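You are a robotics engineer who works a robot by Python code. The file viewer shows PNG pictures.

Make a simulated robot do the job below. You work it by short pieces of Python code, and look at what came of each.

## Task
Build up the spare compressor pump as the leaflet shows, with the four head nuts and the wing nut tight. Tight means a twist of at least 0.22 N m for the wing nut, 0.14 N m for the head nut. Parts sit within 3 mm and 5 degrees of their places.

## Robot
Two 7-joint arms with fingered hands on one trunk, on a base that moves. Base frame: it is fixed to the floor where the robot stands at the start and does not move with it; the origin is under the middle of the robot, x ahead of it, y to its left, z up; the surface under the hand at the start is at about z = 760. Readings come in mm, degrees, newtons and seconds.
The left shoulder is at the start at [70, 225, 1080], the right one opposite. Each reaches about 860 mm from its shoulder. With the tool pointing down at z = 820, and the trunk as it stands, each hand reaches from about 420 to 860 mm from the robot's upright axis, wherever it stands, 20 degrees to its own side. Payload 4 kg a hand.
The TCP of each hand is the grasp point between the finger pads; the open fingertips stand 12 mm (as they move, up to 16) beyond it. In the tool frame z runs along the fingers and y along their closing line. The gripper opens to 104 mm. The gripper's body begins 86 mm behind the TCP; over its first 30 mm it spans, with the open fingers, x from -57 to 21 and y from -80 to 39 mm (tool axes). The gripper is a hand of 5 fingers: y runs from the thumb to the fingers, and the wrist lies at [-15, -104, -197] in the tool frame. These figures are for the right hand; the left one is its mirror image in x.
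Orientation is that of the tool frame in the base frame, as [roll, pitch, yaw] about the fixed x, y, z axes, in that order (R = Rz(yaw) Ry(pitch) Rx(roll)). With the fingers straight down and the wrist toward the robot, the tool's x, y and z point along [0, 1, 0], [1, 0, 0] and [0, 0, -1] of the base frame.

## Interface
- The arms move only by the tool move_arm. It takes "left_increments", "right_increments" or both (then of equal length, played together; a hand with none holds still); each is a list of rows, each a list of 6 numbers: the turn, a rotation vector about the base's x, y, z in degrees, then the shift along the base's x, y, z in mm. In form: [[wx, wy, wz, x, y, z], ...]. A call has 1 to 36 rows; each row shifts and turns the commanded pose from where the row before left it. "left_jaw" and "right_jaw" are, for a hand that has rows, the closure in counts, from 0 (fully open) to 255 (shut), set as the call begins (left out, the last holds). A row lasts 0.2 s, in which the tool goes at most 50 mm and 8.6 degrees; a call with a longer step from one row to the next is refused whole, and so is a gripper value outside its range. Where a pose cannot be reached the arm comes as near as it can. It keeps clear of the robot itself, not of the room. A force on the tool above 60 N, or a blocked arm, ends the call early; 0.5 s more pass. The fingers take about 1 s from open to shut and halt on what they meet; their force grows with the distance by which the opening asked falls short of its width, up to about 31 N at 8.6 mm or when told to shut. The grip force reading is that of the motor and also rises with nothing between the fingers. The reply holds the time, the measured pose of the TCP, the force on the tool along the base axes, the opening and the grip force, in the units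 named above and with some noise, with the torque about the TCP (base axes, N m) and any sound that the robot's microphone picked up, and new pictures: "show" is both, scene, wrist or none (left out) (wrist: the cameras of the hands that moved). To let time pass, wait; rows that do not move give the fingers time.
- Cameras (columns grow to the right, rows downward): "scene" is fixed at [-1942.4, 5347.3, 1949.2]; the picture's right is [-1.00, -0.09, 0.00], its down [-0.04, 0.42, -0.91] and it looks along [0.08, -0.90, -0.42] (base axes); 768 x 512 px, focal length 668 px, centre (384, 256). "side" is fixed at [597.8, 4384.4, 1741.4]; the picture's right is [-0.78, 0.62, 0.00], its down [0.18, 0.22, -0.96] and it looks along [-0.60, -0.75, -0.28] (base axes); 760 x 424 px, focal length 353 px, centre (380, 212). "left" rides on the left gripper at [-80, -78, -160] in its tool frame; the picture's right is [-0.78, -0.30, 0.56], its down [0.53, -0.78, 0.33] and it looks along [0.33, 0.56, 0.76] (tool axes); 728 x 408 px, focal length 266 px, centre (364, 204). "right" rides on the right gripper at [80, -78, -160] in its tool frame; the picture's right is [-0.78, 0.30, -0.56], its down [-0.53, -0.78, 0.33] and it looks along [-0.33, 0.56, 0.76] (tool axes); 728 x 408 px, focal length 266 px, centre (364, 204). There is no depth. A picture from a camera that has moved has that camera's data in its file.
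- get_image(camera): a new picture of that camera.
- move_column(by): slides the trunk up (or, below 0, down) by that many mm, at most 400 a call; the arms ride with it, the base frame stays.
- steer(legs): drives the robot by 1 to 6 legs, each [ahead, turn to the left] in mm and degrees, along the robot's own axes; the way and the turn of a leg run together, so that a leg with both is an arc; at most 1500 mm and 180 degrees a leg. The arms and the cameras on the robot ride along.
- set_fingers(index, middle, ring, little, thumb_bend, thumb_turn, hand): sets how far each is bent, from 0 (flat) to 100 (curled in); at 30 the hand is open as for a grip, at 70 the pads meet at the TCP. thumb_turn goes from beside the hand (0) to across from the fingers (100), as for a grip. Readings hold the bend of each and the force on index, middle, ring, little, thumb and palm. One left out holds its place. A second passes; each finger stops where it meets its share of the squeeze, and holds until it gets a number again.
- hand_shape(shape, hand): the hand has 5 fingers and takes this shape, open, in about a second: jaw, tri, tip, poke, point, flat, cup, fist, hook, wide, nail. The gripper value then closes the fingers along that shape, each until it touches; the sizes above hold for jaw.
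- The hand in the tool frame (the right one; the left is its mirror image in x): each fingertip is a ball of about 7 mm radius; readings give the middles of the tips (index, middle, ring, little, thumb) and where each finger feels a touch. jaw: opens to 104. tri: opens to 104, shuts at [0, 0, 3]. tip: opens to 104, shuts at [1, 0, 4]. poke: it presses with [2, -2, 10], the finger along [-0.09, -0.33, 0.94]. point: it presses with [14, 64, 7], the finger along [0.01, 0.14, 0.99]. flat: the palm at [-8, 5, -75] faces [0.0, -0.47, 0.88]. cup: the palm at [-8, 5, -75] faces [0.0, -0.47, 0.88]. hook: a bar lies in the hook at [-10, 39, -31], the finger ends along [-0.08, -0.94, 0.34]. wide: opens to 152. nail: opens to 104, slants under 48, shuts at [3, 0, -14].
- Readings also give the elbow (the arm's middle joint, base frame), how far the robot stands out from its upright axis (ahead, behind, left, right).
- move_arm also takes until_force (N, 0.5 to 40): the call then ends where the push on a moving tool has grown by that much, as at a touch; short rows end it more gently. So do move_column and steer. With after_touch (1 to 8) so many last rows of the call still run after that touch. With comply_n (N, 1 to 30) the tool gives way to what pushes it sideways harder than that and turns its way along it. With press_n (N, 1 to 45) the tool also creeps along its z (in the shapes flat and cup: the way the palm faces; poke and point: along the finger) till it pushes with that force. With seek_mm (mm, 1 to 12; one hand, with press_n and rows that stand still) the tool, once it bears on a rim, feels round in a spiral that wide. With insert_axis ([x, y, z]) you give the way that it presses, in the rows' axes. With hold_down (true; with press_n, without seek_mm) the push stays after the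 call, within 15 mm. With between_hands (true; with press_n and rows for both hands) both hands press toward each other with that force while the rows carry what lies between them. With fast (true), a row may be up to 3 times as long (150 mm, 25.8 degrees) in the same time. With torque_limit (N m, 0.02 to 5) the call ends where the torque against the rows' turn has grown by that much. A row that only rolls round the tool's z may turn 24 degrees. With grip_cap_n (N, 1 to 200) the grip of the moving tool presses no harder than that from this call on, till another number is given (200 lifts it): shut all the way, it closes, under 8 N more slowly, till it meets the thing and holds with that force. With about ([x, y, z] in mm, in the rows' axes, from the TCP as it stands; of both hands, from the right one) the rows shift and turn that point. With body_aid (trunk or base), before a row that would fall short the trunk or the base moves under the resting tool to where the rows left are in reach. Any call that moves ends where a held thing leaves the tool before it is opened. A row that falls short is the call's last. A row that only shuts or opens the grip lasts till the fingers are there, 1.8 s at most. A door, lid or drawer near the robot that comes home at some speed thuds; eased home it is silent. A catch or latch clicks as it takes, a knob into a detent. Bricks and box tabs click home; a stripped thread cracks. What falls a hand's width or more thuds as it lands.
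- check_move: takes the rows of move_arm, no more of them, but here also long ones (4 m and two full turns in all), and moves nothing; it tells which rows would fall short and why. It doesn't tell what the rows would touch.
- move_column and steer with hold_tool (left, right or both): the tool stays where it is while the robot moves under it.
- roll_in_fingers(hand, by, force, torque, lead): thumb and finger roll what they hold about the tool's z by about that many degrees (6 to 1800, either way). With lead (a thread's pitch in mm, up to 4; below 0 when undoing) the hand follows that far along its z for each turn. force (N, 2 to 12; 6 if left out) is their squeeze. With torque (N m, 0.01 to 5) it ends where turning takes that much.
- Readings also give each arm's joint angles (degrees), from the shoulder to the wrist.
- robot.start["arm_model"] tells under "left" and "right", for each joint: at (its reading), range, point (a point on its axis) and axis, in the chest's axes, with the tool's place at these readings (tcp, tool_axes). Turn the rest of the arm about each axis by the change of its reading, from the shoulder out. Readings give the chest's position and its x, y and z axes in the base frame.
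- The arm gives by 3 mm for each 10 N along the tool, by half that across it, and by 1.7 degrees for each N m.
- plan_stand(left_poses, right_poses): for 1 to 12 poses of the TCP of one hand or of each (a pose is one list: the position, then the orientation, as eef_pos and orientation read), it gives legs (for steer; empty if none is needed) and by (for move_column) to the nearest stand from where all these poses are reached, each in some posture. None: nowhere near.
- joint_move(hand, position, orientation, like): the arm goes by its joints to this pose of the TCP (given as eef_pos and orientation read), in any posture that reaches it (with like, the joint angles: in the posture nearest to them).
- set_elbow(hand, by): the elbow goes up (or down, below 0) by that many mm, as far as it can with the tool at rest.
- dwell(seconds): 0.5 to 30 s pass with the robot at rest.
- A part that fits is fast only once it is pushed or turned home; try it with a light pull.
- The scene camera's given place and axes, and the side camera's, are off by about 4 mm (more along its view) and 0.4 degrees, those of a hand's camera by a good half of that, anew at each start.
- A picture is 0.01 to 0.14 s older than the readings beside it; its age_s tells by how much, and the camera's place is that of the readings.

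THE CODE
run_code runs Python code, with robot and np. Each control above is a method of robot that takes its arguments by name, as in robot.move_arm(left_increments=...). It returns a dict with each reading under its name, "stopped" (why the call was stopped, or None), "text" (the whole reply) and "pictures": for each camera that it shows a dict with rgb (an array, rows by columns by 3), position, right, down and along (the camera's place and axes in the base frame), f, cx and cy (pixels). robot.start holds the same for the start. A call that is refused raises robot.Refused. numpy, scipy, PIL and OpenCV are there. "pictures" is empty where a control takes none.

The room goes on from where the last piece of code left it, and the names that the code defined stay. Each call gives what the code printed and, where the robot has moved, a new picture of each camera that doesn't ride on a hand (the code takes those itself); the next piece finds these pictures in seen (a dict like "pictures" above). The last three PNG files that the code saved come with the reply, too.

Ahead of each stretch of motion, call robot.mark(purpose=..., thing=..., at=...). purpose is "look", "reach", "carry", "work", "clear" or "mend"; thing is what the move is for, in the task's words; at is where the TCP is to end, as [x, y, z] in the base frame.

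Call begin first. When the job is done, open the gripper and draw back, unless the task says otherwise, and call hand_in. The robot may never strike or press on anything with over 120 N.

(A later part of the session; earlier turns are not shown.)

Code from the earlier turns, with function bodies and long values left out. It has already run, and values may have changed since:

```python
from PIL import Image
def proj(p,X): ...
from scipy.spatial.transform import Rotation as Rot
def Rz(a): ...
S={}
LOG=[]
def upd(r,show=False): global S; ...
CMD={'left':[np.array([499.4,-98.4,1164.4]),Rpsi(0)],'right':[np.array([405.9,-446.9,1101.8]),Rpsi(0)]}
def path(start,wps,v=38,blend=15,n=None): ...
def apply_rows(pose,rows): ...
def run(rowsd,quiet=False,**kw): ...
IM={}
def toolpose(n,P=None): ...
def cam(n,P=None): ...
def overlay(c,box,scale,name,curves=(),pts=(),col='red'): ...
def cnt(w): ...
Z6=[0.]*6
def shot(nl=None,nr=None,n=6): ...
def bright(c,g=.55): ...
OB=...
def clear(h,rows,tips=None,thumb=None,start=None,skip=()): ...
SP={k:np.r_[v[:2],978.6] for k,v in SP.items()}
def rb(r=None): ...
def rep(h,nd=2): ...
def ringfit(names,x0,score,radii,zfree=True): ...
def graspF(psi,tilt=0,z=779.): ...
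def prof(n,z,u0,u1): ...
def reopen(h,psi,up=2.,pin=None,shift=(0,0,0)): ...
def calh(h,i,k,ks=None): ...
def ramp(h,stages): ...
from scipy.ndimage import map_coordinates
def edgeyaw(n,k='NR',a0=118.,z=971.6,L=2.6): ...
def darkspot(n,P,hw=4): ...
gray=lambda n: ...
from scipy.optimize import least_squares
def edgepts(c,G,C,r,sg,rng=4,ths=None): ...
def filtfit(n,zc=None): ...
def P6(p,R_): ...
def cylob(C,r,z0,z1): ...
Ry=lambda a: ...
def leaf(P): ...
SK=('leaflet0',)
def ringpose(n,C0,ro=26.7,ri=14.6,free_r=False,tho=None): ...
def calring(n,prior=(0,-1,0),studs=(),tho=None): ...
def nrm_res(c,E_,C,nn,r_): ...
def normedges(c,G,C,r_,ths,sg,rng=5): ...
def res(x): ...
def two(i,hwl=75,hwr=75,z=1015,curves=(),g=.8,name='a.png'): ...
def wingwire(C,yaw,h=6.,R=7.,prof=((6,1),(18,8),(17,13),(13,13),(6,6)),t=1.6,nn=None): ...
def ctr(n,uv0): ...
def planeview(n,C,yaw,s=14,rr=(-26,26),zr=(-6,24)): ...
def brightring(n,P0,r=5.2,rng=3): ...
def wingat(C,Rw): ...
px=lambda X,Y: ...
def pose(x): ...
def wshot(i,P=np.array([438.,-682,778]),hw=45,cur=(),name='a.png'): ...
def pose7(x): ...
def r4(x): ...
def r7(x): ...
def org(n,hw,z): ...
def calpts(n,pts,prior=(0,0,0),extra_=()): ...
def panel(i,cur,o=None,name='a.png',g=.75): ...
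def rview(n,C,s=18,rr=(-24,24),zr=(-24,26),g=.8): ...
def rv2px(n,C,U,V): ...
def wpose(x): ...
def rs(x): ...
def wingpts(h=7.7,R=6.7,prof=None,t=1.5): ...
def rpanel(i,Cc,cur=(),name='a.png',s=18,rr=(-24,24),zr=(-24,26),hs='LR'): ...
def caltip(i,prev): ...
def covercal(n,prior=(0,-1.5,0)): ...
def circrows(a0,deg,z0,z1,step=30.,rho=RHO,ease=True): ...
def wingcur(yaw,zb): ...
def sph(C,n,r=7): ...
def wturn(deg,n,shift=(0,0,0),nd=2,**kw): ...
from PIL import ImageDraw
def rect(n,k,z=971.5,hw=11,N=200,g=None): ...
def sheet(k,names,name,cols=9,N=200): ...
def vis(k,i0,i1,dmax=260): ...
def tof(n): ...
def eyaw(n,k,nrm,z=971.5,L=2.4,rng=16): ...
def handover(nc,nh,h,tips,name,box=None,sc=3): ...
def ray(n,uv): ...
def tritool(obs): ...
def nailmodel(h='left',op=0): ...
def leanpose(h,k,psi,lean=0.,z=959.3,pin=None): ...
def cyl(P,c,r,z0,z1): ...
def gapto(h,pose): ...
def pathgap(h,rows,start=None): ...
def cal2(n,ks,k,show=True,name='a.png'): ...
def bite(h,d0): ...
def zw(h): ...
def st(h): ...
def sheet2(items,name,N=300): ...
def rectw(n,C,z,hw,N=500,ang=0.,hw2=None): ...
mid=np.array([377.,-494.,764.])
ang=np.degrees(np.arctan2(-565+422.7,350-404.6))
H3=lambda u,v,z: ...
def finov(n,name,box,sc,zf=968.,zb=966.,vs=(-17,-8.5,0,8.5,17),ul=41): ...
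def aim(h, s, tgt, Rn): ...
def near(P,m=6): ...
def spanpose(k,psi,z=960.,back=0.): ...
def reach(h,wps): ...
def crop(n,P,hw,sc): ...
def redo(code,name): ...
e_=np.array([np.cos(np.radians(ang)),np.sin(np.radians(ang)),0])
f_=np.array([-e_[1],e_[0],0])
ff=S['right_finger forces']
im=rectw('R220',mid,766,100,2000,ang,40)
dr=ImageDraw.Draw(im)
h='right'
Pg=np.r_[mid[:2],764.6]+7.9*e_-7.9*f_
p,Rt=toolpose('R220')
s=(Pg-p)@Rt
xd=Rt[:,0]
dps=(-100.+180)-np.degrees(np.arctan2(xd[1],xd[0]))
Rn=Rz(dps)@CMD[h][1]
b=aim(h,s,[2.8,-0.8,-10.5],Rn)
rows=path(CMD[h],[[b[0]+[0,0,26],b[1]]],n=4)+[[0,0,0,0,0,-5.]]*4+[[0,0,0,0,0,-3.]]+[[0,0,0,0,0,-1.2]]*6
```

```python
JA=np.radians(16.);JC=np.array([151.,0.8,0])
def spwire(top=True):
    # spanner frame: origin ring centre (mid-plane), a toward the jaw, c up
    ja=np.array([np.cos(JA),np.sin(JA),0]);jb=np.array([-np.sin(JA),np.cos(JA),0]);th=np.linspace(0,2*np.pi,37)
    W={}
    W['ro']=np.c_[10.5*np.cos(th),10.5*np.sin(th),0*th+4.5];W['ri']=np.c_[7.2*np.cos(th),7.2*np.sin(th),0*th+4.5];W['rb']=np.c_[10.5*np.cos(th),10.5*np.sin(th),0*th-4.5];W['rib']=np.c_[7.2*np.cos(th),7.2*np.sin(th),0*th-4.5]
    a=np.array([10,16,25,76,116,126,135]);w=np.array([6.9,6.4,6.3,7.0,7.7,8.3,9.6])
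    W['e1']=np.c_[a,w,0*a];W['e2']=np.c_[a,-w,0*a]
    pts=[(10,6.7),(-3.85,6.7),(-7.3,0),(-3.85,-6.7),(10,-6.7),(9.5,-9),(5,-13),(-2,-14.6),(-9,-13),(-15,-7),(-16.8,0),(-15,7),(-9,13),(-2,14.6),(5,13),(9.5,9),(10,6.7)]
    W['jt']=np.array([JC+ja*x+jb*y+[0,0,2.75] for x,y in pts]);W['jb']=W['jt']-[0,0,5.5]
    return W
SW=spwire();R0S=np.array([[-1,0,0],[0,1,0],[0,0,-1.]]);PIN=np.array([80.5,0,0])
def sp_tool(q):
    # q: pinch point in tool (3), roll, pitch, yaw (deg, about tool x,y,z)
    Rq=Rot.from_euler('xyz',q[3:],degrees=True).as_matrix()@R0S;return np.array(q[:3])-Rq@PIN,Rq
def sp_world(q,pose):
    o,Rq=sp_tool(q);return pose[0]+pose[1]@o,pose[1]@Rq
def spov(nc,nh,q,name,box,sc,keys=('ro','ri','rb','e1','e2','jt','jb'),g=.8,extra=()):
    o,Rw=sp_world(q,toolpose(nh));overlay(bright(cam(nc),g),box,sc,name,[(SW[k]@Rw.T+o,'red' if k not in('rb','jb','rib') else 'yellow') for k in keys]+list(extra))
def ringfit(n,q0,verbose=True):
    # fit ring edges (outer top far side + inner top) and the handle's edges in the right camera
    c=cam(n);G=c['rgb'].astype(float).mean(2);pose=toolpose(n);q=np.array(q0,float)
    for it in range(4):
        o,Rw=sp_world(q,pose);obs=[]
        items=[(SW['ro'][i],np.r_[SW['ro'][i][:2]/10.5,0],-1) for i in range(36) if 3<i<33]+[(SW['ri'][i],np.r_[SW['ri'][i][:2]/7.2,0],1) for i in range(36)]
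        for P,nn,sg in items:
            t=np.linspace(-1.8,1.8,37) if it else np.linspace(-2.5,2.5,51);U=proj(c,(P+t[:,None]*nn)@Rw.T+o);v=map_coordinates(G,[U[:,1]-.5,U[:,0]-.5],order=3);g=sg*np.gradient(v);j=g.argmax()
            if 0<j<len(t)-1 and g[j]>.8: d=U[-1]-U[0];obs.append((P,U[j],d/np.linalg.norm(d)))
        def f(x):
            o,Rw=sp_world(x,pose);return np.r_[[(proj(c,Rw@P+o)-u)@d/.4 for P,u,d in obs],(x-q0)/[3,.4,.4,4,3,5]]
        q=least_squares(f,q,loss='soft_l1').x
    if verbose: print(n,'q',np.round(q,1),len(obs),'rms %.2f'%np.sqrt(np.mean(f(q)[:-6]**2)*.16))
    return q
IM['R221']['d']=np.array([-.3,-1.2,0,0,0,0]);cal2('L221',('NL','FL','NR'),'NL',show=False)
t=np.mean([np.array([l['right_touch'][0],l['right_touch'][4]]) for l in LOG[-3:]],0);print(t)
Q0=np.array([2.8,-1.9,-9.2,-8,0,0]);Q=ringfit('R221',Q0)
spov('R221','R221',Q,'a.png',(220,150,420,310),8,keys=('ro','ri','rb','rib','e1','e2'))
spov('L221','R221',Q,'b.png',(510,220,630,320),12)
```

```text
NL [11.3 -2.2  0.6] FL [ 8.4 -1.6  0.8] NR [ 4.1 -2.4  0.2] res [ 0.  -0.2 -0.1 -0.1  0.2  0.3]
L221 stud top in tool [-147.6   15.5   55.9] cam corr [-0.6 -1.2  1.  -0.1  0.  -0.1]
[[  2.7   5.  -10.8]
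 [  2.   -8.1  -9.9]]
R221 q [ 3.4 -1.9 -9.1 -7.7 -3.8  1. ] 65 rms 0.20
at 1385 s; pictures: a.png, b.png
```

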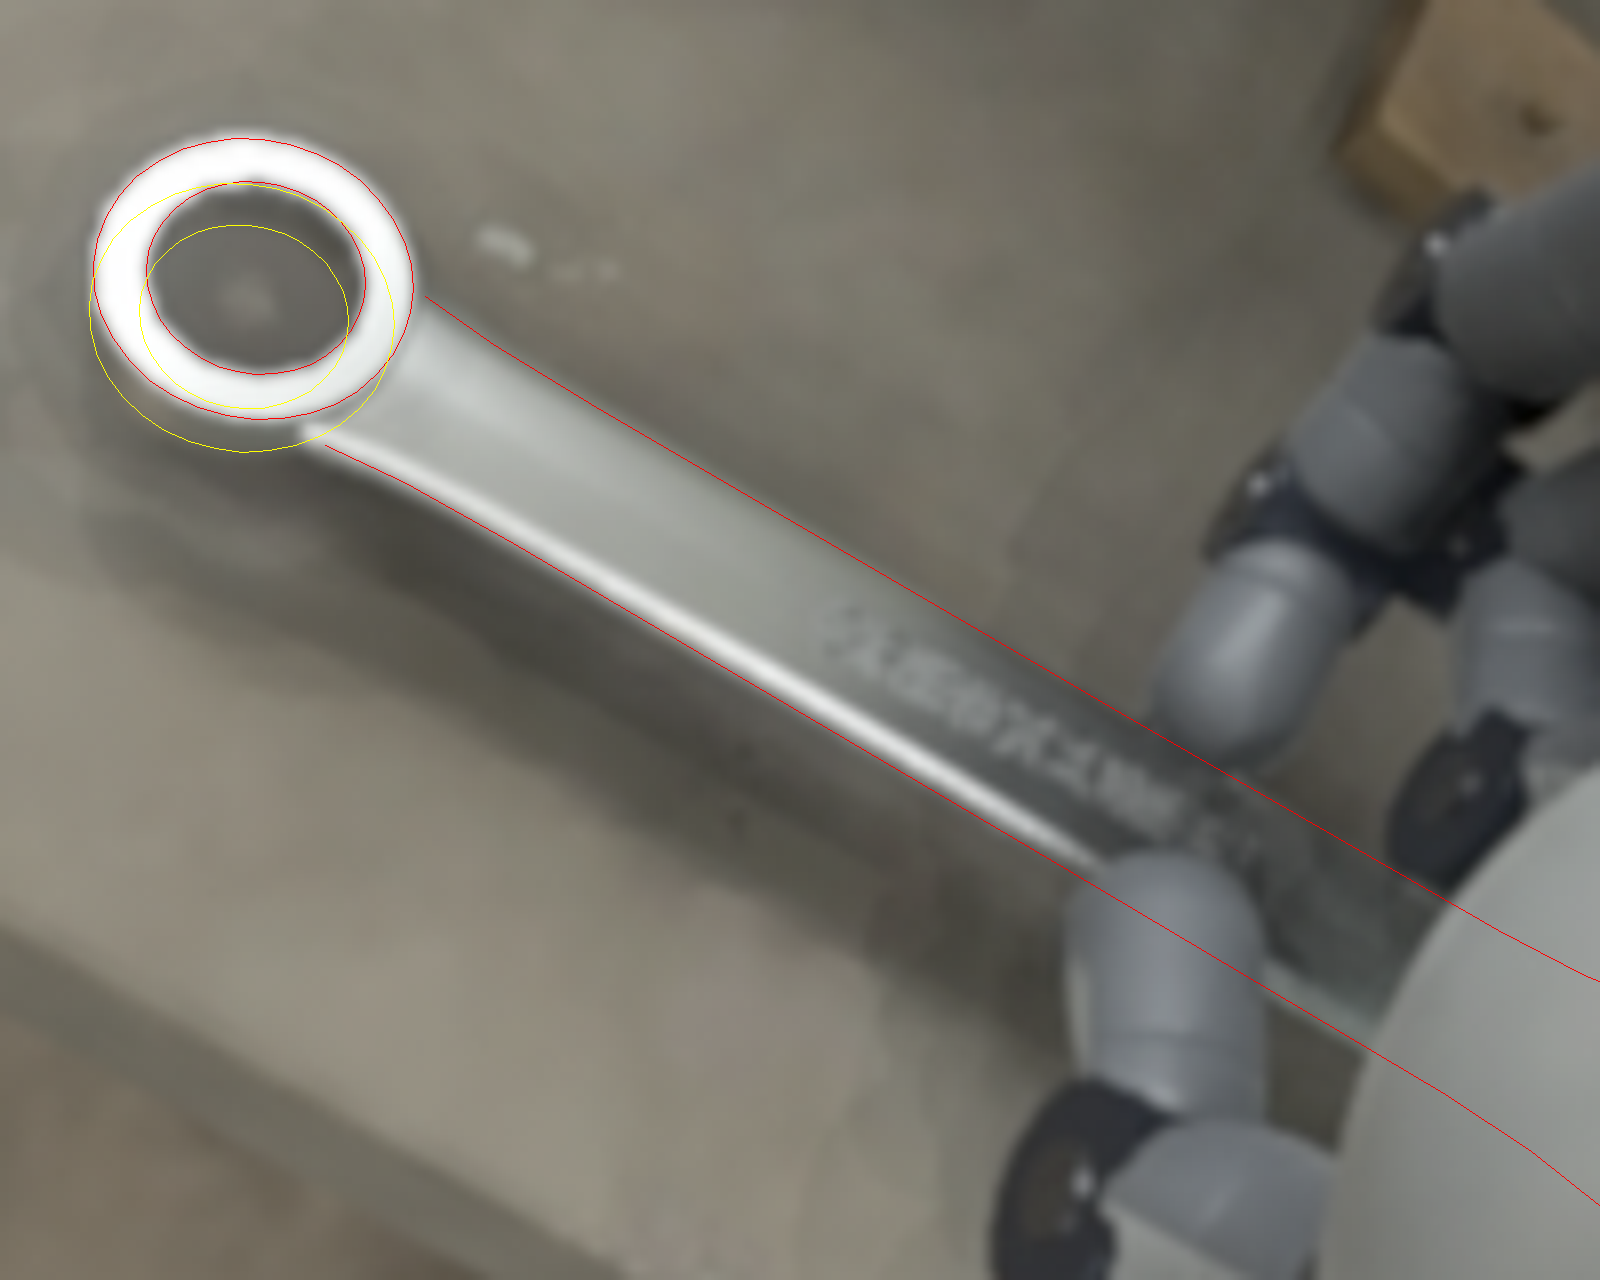

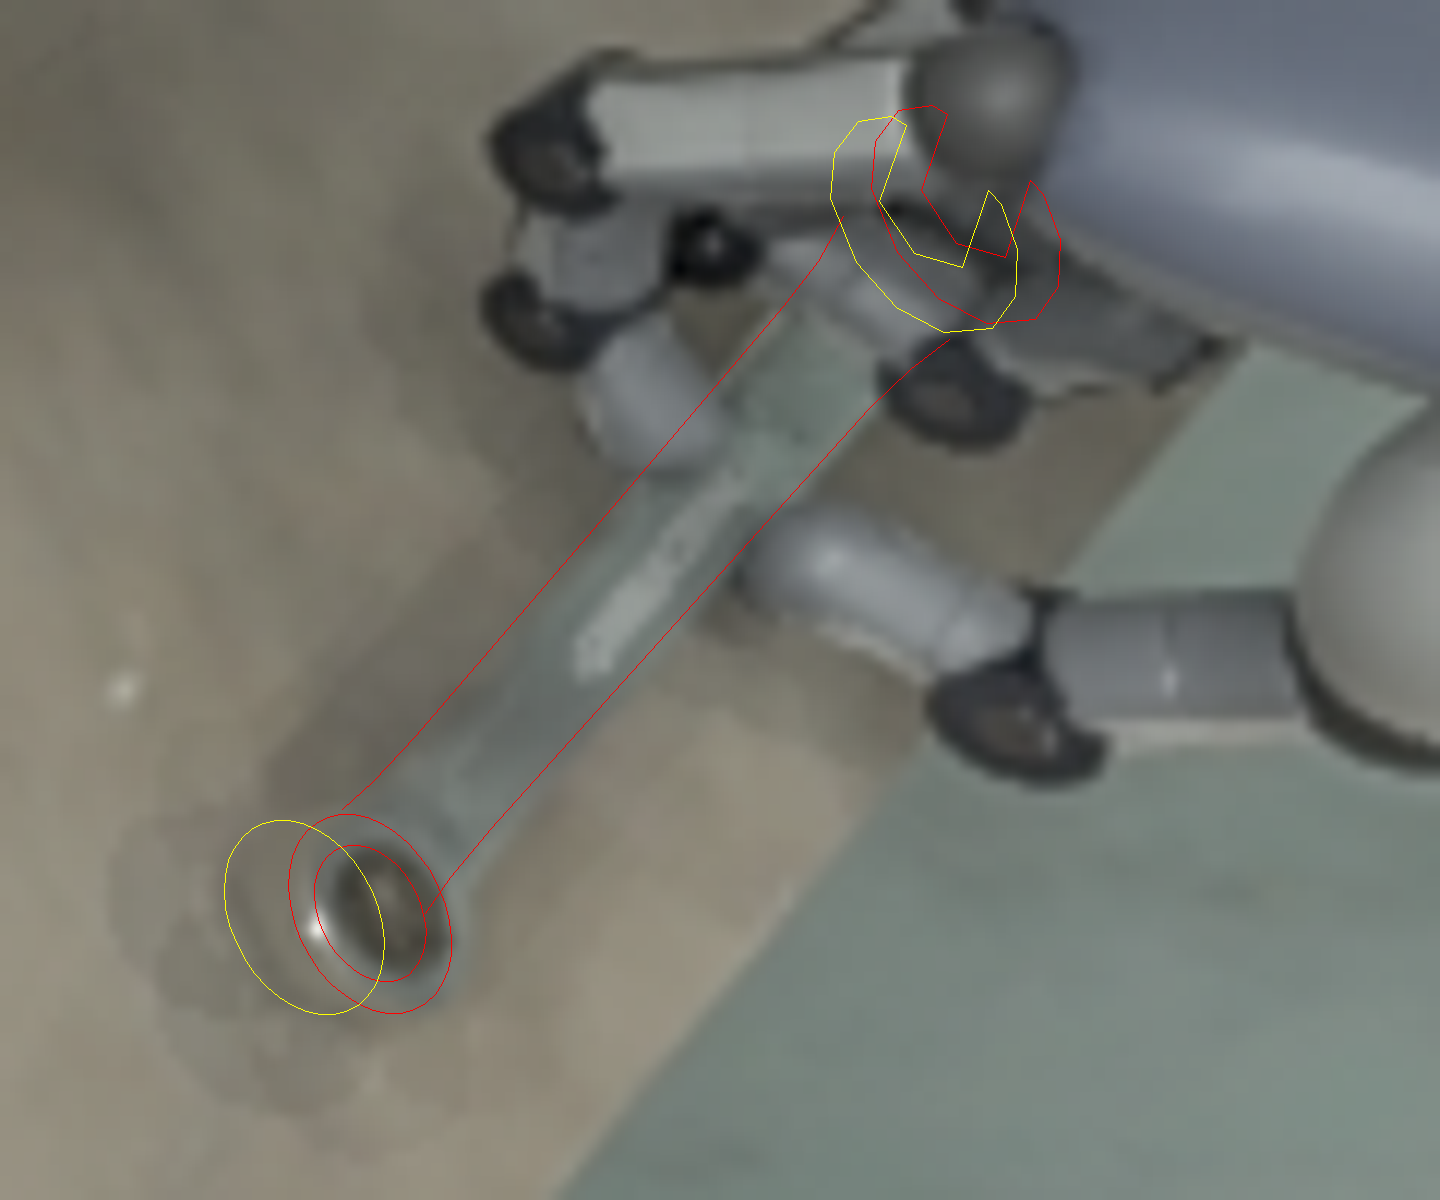

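```python
Q=np.array([3.4,-1.9,-9.1,-8.,-2.,0.3]);OFF=np.array([.4,1.3,0.])
def jawpose(k,J,back=0.,dz=0.,side=0.,q=None,z=969.6):
    q=Q if q is None else q
    o,Rq=sp_tool(q);Rw=Rz(J-np.degrees(JA));ja=np.array([np.cos(np.radians(J)),np.sin(np.radians(J)),0]);jb=np.array([-ja[1],ja[0],0])
    C=np.r_[SP[k][:2],z+dz]+OFF-ja*back+jb*side;Rt=Rw@Rq.T;return [C-Rt@(o+Rq@JC),Rt]
def spclear(rows,start=None):
    pose=start or CMD['right'];best={};pts=np.r_[SW['rb'][::4],SW['jb'],SW['jt'],SW['e1'],SW['e2']]
    for i,r_ in enumerate(rows):
        for f2 in (0,1):
            pose=apply_rows(pose,[np.array(r_)/2]);o,Rw=sp_world(Q,pose);P=pts@Rw.T+o
            for k,o_ in OB.items():
                if k in SK: continue
                d=o_(P).min()
                if k not in best or d<best[k][0]: best[k]=(round(float(d)),i)
    print('spanner',{k:v for k,v in best.items() if v[0]<50})
pre=jawpose('NL',-18,26,6);print(pre[0],Rot.from_matrix(pre[1]).as_euler('xyz',degrees=True))
p0,R0=CMD['right']
Rm=Rot.from_rotvec(Rot.from_matrix(pre[1]@R0.T).as_rotvec()*.45).as_matrix()@R0
wps=[[p0+[4,8,45],R0],[np.array([392,-420,915.]),Rm],[pre[0]+[-14,-6,8],pre[1]],pre]
rows=path(CMD['right'],wps,v=24,blend=25);print(len(rows))
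clear('right',rows,skip=SK);spclear(rows)
t_=robot.check_move(right_increments=rows)['text'];print(t_.split('\n')[0])
for k,Js in [('NL',(-18,-35,-55)),('NR',(5,-10,-25))]:
    print(k,reach('right',[[np.array([392,-420,960.]),Rm],jawpose(k,Js[0],26,6)]+[jawpose(k,J) for J in Js]))
    for J in Js: clear('right',[Z6],start=jawpose(k,J),skip=SK)
```

```text
[ 440.3 -323.6  966.2] [-172.   -2.  146.]
19
right {'studs': (47, 11, [-38, 22, -80]), 'crank': (57, 3, [4, 45, -54]), 'table': (21, 0, [2, -14, -14]), 'cyl': (44, 6, [4, 45, -54]), 'head': (45, 10, [-38, 22, -80]), 'filter': (44, 13, [-38, 22, -80]), 'cstud': (65, 11, [-36, 45, -109]), 'disc': (52, 12, [-38, 22, -80]), 'cover': (41, 13, [-38, 22, -80])}
spanner {'studs': (13, 18), 'table': (18, 0), 'cyl': (33, 12), 'head': (8, 18), 'filter': (30, 18), 'disc': (29, 18), 'cover': (32, 18)}
every row is in reach
NL every row is in reach
right {'studs': (49, 0, [-36, -6, -69]), 'cyl': (55, 0, [4, 10, -14]), 'head': (48, 0, [2, -14, -14]), 'filter': (42, 0, [-36, -6, -69]), 'cstud': (61, 0, [-35, 5, -91]), 'disc': (56, 0, [-36, -6, -69]), 'cover': (39, 0, [-36, -6, -69])}
right {'studs': (49, 0, [-36, -6, -69]), 'cyl': (54, 0, [2, -14, -14]), 'head': (46, 0, [2, -14, -14]), 'filter': (40, 0, [-38, 22, -80]), 'cstud': (59, 0, [-35, 5, -91]), 'disc': (55, 0, [-38, 22, -80]), 'cover': (36, 0, [-38, 22, -80])}
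right {'studs': (50, 0, [-36, -6, -69]), 'cyl': (53, 0, [2, -14, -14]), 'head': (45, 0, [2, -14, -14]), 'filter': (34, 0, [-38, 22, -80]), 'cstud': (55, 0, [-38, 22, -80]), 'disc': (50, 0, [-38, 22, -80]), 'cover': (30, 0, [-38, 22, -80])}
NR every row is in reach
right {'studs': (49, 0, [-36, -6, -69]), 'cyl': (57, 0, [2, -14, -14]), 'head': (38, 0, [-38, 22, -80]), 'filter': (20, 0, [-38, 22, -80]), 'cstud': (38, 0, [-38, 22, -80]), 'disc': (39, 0, [-38, 22, -80]), 'cover': (16, 0, [-38, 22, -80])}
right {'studs': (45, 0, [-38, 22, -80]), 'cyl': (56, 0, [4, 10, -14]), 'head': (30, 0, [-38, 22, -80]), 'filter': (12, 0, [-38, 22, -80]), 'cstud': (29, 0, [-38, 22, -80]), 'disc': (35, 0, [-38, 22, -80]), 'cover': (9, 0, [-38, 22, -80])}
right {'studs': (36, 0, [4, 36, -44]), 'cyl': (49, 0, [4, 10, -14]), 'head': (20, 0, [-38, 22, -80]), 'filter': (6, 0, [-38, 22, -80]), 'cstud': (20, 0, [-38, 22, -80]), 'disc': (32, 0, [-38, 22, -80]), 'cover': (2, 0, [-38, 22, -80])}
at 1388 s; pictures: scene, side
```

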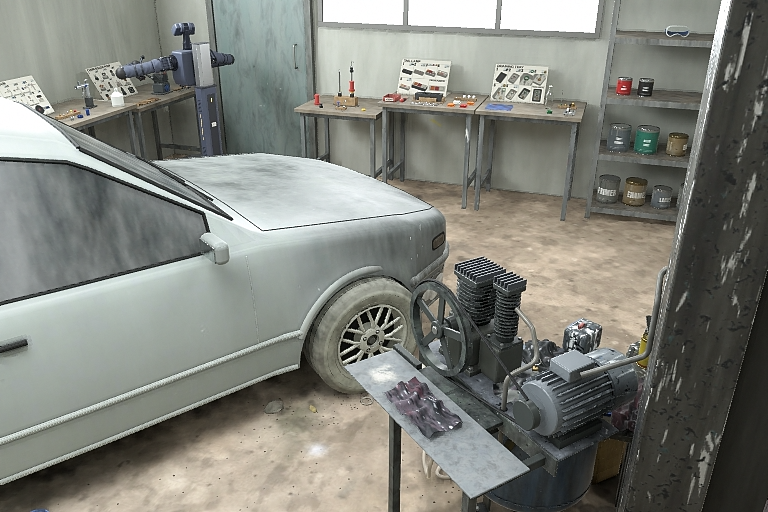

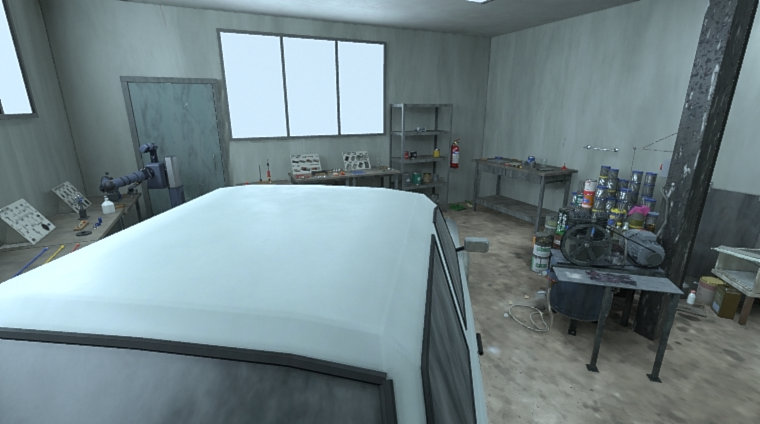

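```python
shot(None,'R222',n=4);q=ringfit('R222',np.array([2.8,-1.9,-9.2,-8,0,0]))
def ringpx(n,q):
    o,Rw=sp_world(q,toolpose(n));return proj(cam(n),o+Rw@[0,0,4.5])
d=ringpx('R222',q)-ringpx('R221',np.array([3.4,-1.9,-9.1,-7.7,-3.8,1.]));print(d)
if np.linalg.norm(d)<1.5:
    robot.mark(purpose='carry',thing='spanner, to the near-left head nut',at=[float(x) for x in pre[0]])
    run({'right':rows},quiet=True);rb()
    shot('L223','R223',n=8);cal2('L223',('NL','FL'),'NL',show=False);IM['R223']['d']=np.array([-.3,-1.2,0,0,0,0])
    q=ringfit('R223',np.array([2.8,-1.9,-9.2,-8,0,0]));print(ringpx('R223',q)-ringpx('R221',np.array([3.4,-1.9,-9.1,-7.7,-3.8,1.])),IM['R223']['raw'],CMD['right'][0])
    spov('L223','R223',Q,'a.png',(500,100,728,300),7)
    spov('R223','R223',Q,'b.png',(0,0,728,408),2)
```

```text
R222 q [ 3.2 -1.9 -9.1 -5.8 -4.2  0.7] 65 rms 0.24
[-0.1  0.8]
  >> right_touch: [[2.3, 4.5, -9.8], -, -, -, [1.6, -8.1, -8.6]] | right joints allow a turn about the tool's z of: [210.0, -150.0]
t 1395.4 pos [441.3, -322.7, 965.9] yaw [-172.0, -2.4, 145.8] F [0.8, 0.4, -1.3] T [-0.01, 0.02, -0.02] w 7.3 gf 4.5 [3.9, 0.0, 0.0, 0.0, 5.3, 0.1] 
   tips [3.6, 9.7, -13.7] [2.1, -12.0, -14.5] touch [[2.3, 4.5, -9.8], None, None, None, [1.6, -8.1, -8.6]] None
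NL [10.1 -2.4  0.2] FL [ 7.7 -1.4  0.6] res [ 0.3  0.1 -0.2 -0.1]
L223 stud top in tool [-147.7   15.6   56. ] cam corr [-0.8 -1.1  0.9 -0.1  0.  -0. ]
R223 q [ 1.4 -1.9 -9.2 -7.2  1.5  0.3] 15 rms 1.73
[ 6.1 -1.7] [array([ 440.7, -321.9,  965.6]), array([ 441.3, -322.7,  965.9])] [ 440.3 -323.6  966.2]
at 1401 s; pictures: scene, side, a.png, b.png
```

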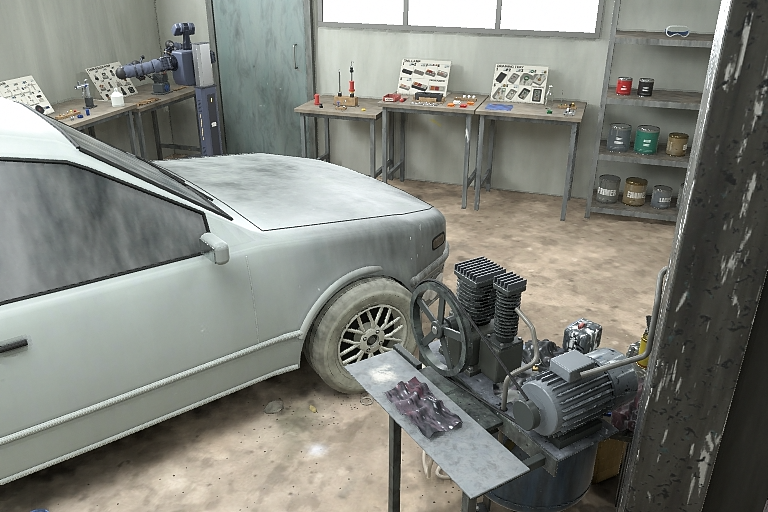

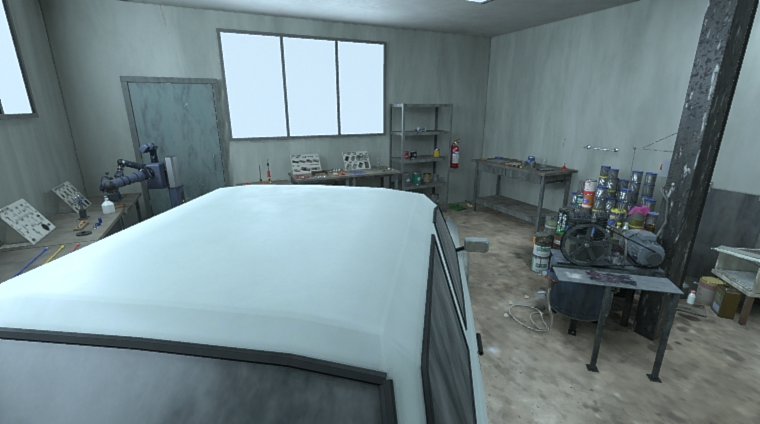

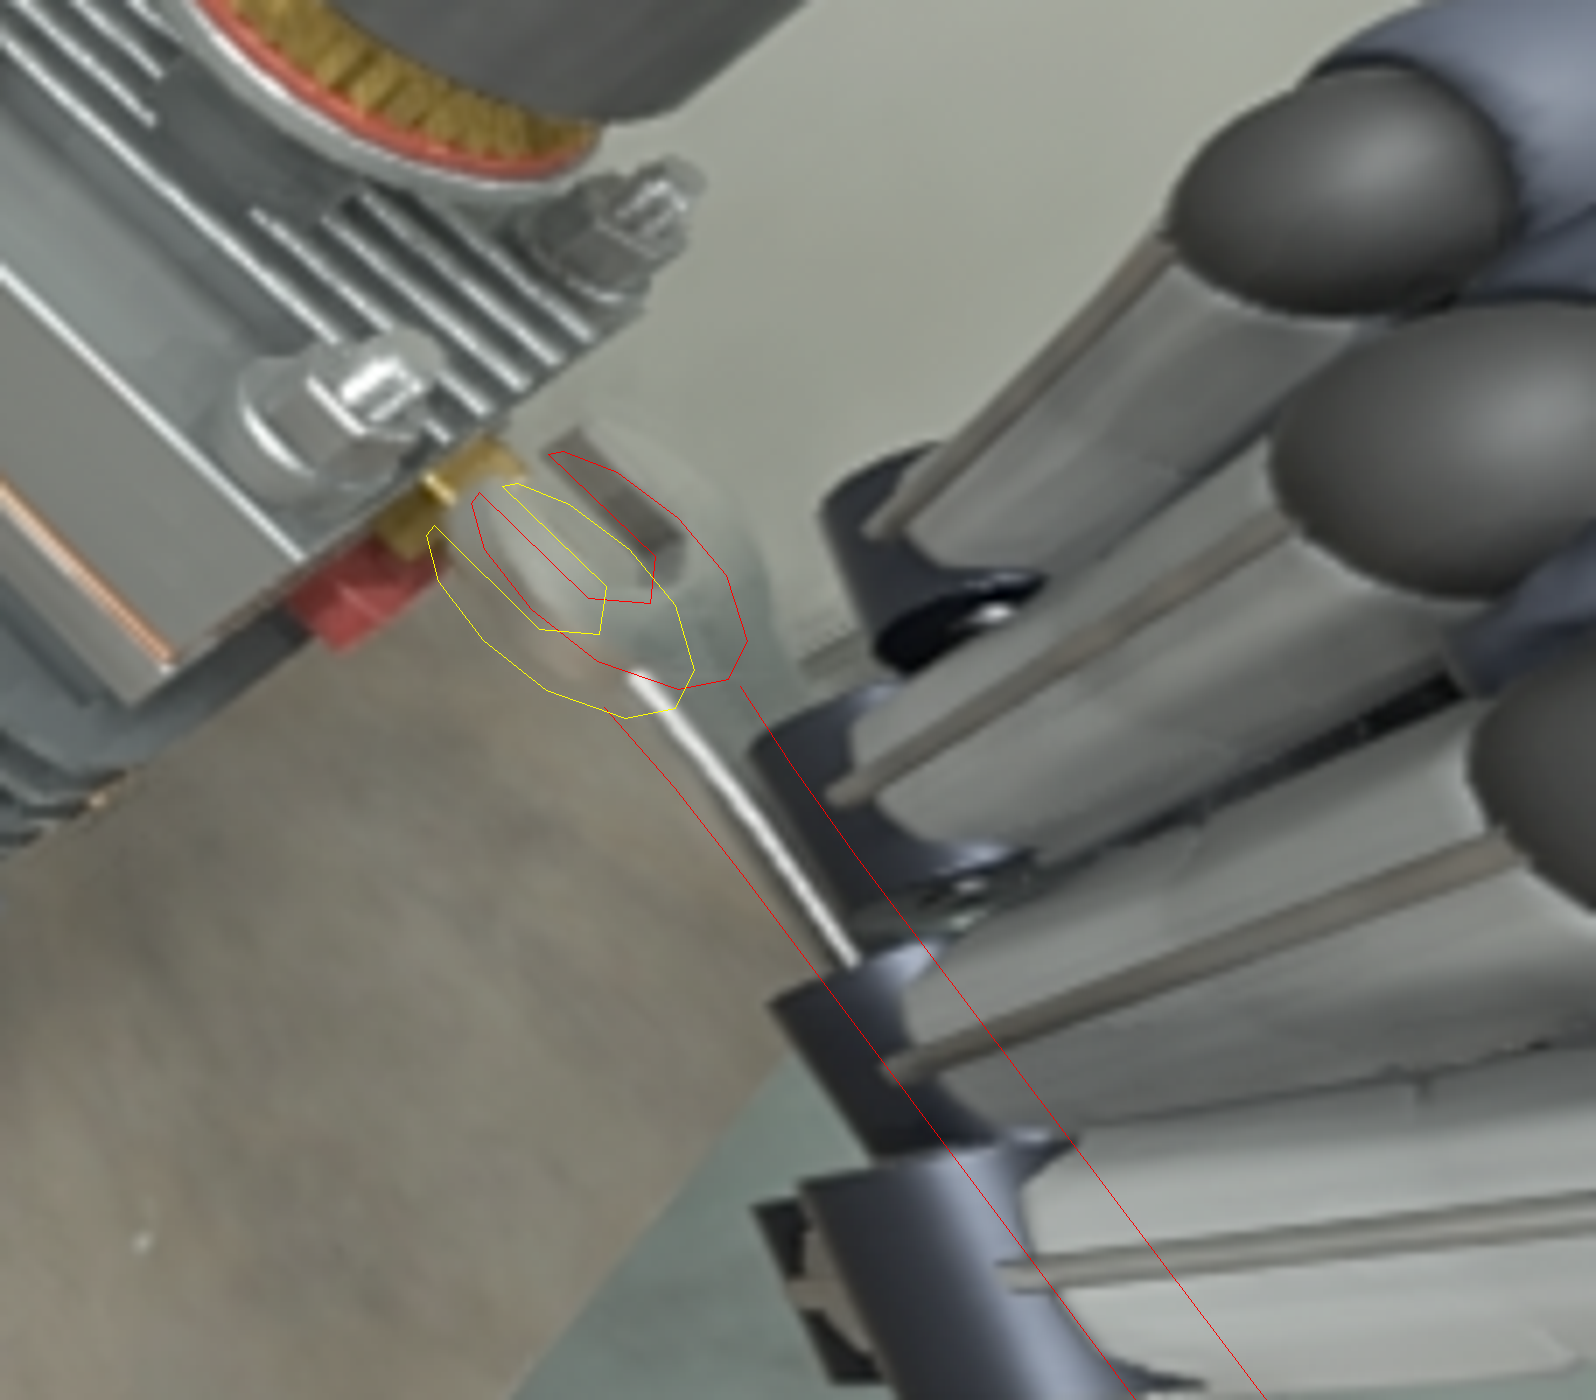

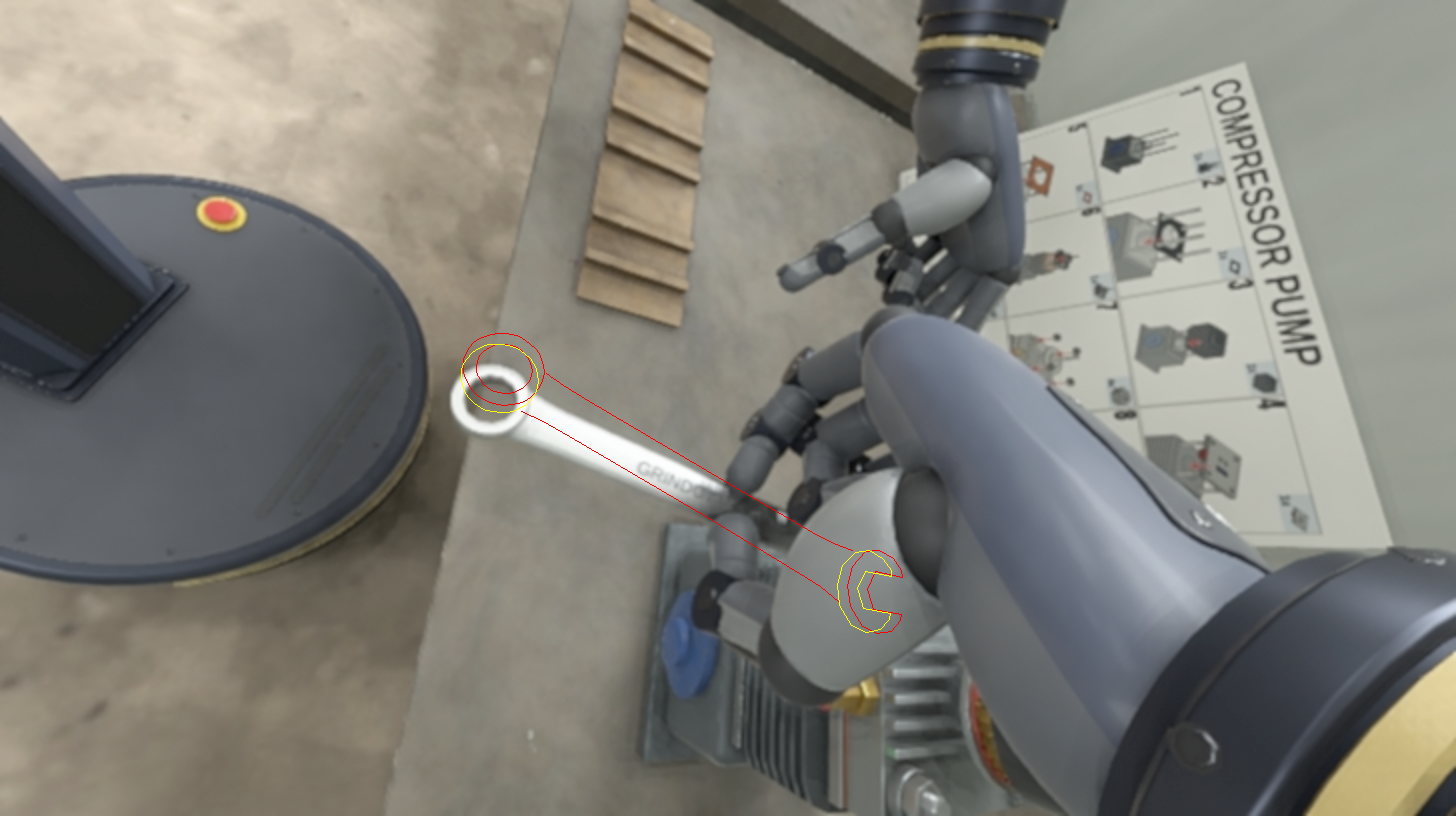

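```python
def ringfind(n,q0):
    c=cam(n);G=c['rgb'].astype(float).mean(2);o,Rw=sp_world(q0,toolpose(n));th=np.linspace(0,2*np.pi,36,endpoint=False);E=np.c_[np.cos(th),np.sin(th),0*th]
    f=lambda r:proj(c,(E*r+[0,0,4.5])@Rw.T+o);Ui,Um,Uo=f(5.8),f(8.9),f(12.2);best=None
    for st_,rg,c0 in ((1.5,42,None),(.25,1.5,1)):
        b0=np.zeros(2) if c0 is None else np.array(best[1:]);best=None
        for du in np.arange(-rg,rg+.01,st_)+b0[0]:
            for dv in np.arange(-rg,rg+.01,st_)+b0[1]:
                g=lambda U:map_coordinates(G,[U[:,1]+dv-.5,U[:,0]+du-.5],order=1,mode='nearest');m=g(Um)
                sc=np.clip(m-g(Ui),-40,60).mean()+np.clip(m-g(Uo),-40,60)[4:-4].mean()-.5*m.std()
                if best is None or sc>best[0]: best=(sc,du,dv)
    return proj(c,o+Rw@[0,0,4.5])+best[1:],best[0]
def jointfit(nr,nl,jobs,q0,ruv=None,sig=(1.5,.4,.5,5,6,8)):
    if ruv is None: ruv,sc=ringfind(nr,q0);print('ring',np.round(ruv,1),round(sc))
    cr=cam(nr);pose=toolpose(nr);cl=cam(nl) if jobs else None;q0=np.array(q0,float);qp=np.r_[3.2,-1.9,-8.9,q0[3:]]
    def f(x):
        o,Rw=sp_world(x,pose);L=[(proj(cr,o+Rw@[0,0,4.5])-ruv)/.3]+[(proj(cl,o+Rw@P)-uv)/.5 for P,uv in jobs]
        return np.r_[np.concatenate(L),(x-qp)/sig]
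    s=least_squares(f,q0);cov=np.linalg.inv(s.jac.T@s.jac);o,Rw=sp_world(s.x,pose)
    print('q',np.round(s.x,1),'sd',np.round(np.sqrt(np.diag(cov)),1),'res',np.round(s.fun[:-6],1),'jaw',np.round(o+Rw@JC,1));return s.x
JT=SW['jt'];JB=SW['jb']
pt=lambda x,y,b=(500,100),s=7:np.array([b[0]+x/s,b[1]+y/s])
o,Rw=sp_world(Q,toolpose('R223'));print([np.round((proj(cam('L223'),o+Rw@JT[i])-[500,100])*7) for i in range(5)])
spov('L223','R223',Q,'a.png',(550,150,625,215),20,keys=(),g=1.)
print(ringfind('R223',Q))
```

```text
[array([480., 493.]), array([588., 599.]), array([650., 604.]), array([655., 556.]), array([548., 454.])]
(array([246. , 199.9]), np.float64(117.11938679038289))
at 1401 s; pictures: a.png
```

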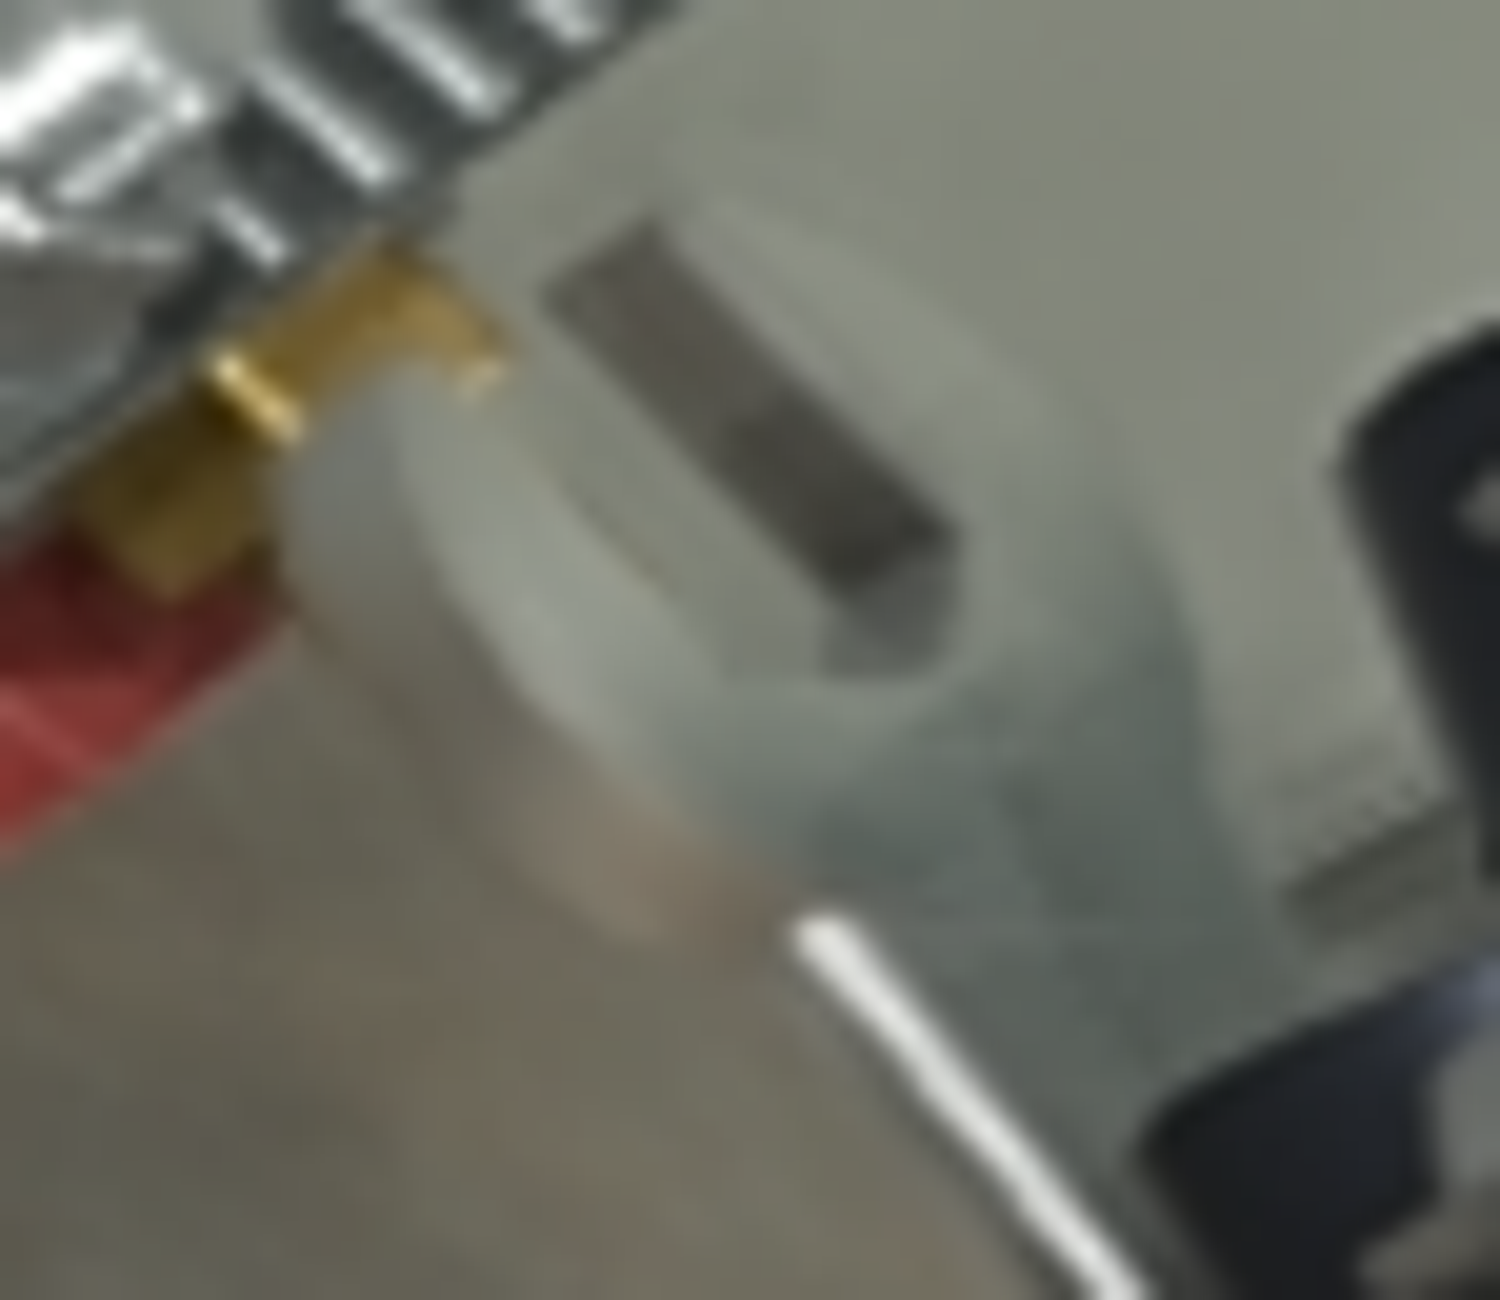

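```python
P2=lambda x,y,b=(550,150),s=20:np.array([b[0]+x/s,b[1]+y/s])
jobs=[(JT[4],P2(655,205)),(JB[4],P2(535,293)),(JT[3],P2(965,520)),(JB[3],P2(835,610)),(JT[2],P2(945,675)),(JT[1],P2(730,680)),(JT[0],P2(425,365))]
q=jointfit('R223','L223',jobs,Q);o,Rw=sp_world(q,toolpose('R223'));print('spanner rpy',Rot.from_matrix(Rw).as_euler('xyz',degrees=True))
spov('L223','R223',q,'a.png',(530,130,650,250),12,keys=('jt','jb','e1','e2'),g=1.)
shot(None,'R224',n=3);print(ringfind('R224',q),S['time'])
spov('R224','R224',q,'b.png',(210,150,420,310),8,keys=('ro','ri','rb','rib','e1','e2'),g=1.2)
```

```text
ring [246.  199.9] 117
q [ 3.  -2.8 -6.5 -1.  -8.9 -2.6] sd [0.1 0.4 0.4 1.  0.4 0.2] res [-3.6 -3.   0.4 -1.  -1.1 -1.6 -0.2 -1.6 -1.7 -3.1 -1.7 -0.7  0.4 -0.5  0.3 -0.9] jaw [ 498.4 -358.1  980. ]
spanner rpy [ -6.9  -6.1 -30.1]
(array([247.6, 199.7]), np.float64(114.98263575447689)) 1395.4
at 1404 s; pictures: a.png, b.png
```

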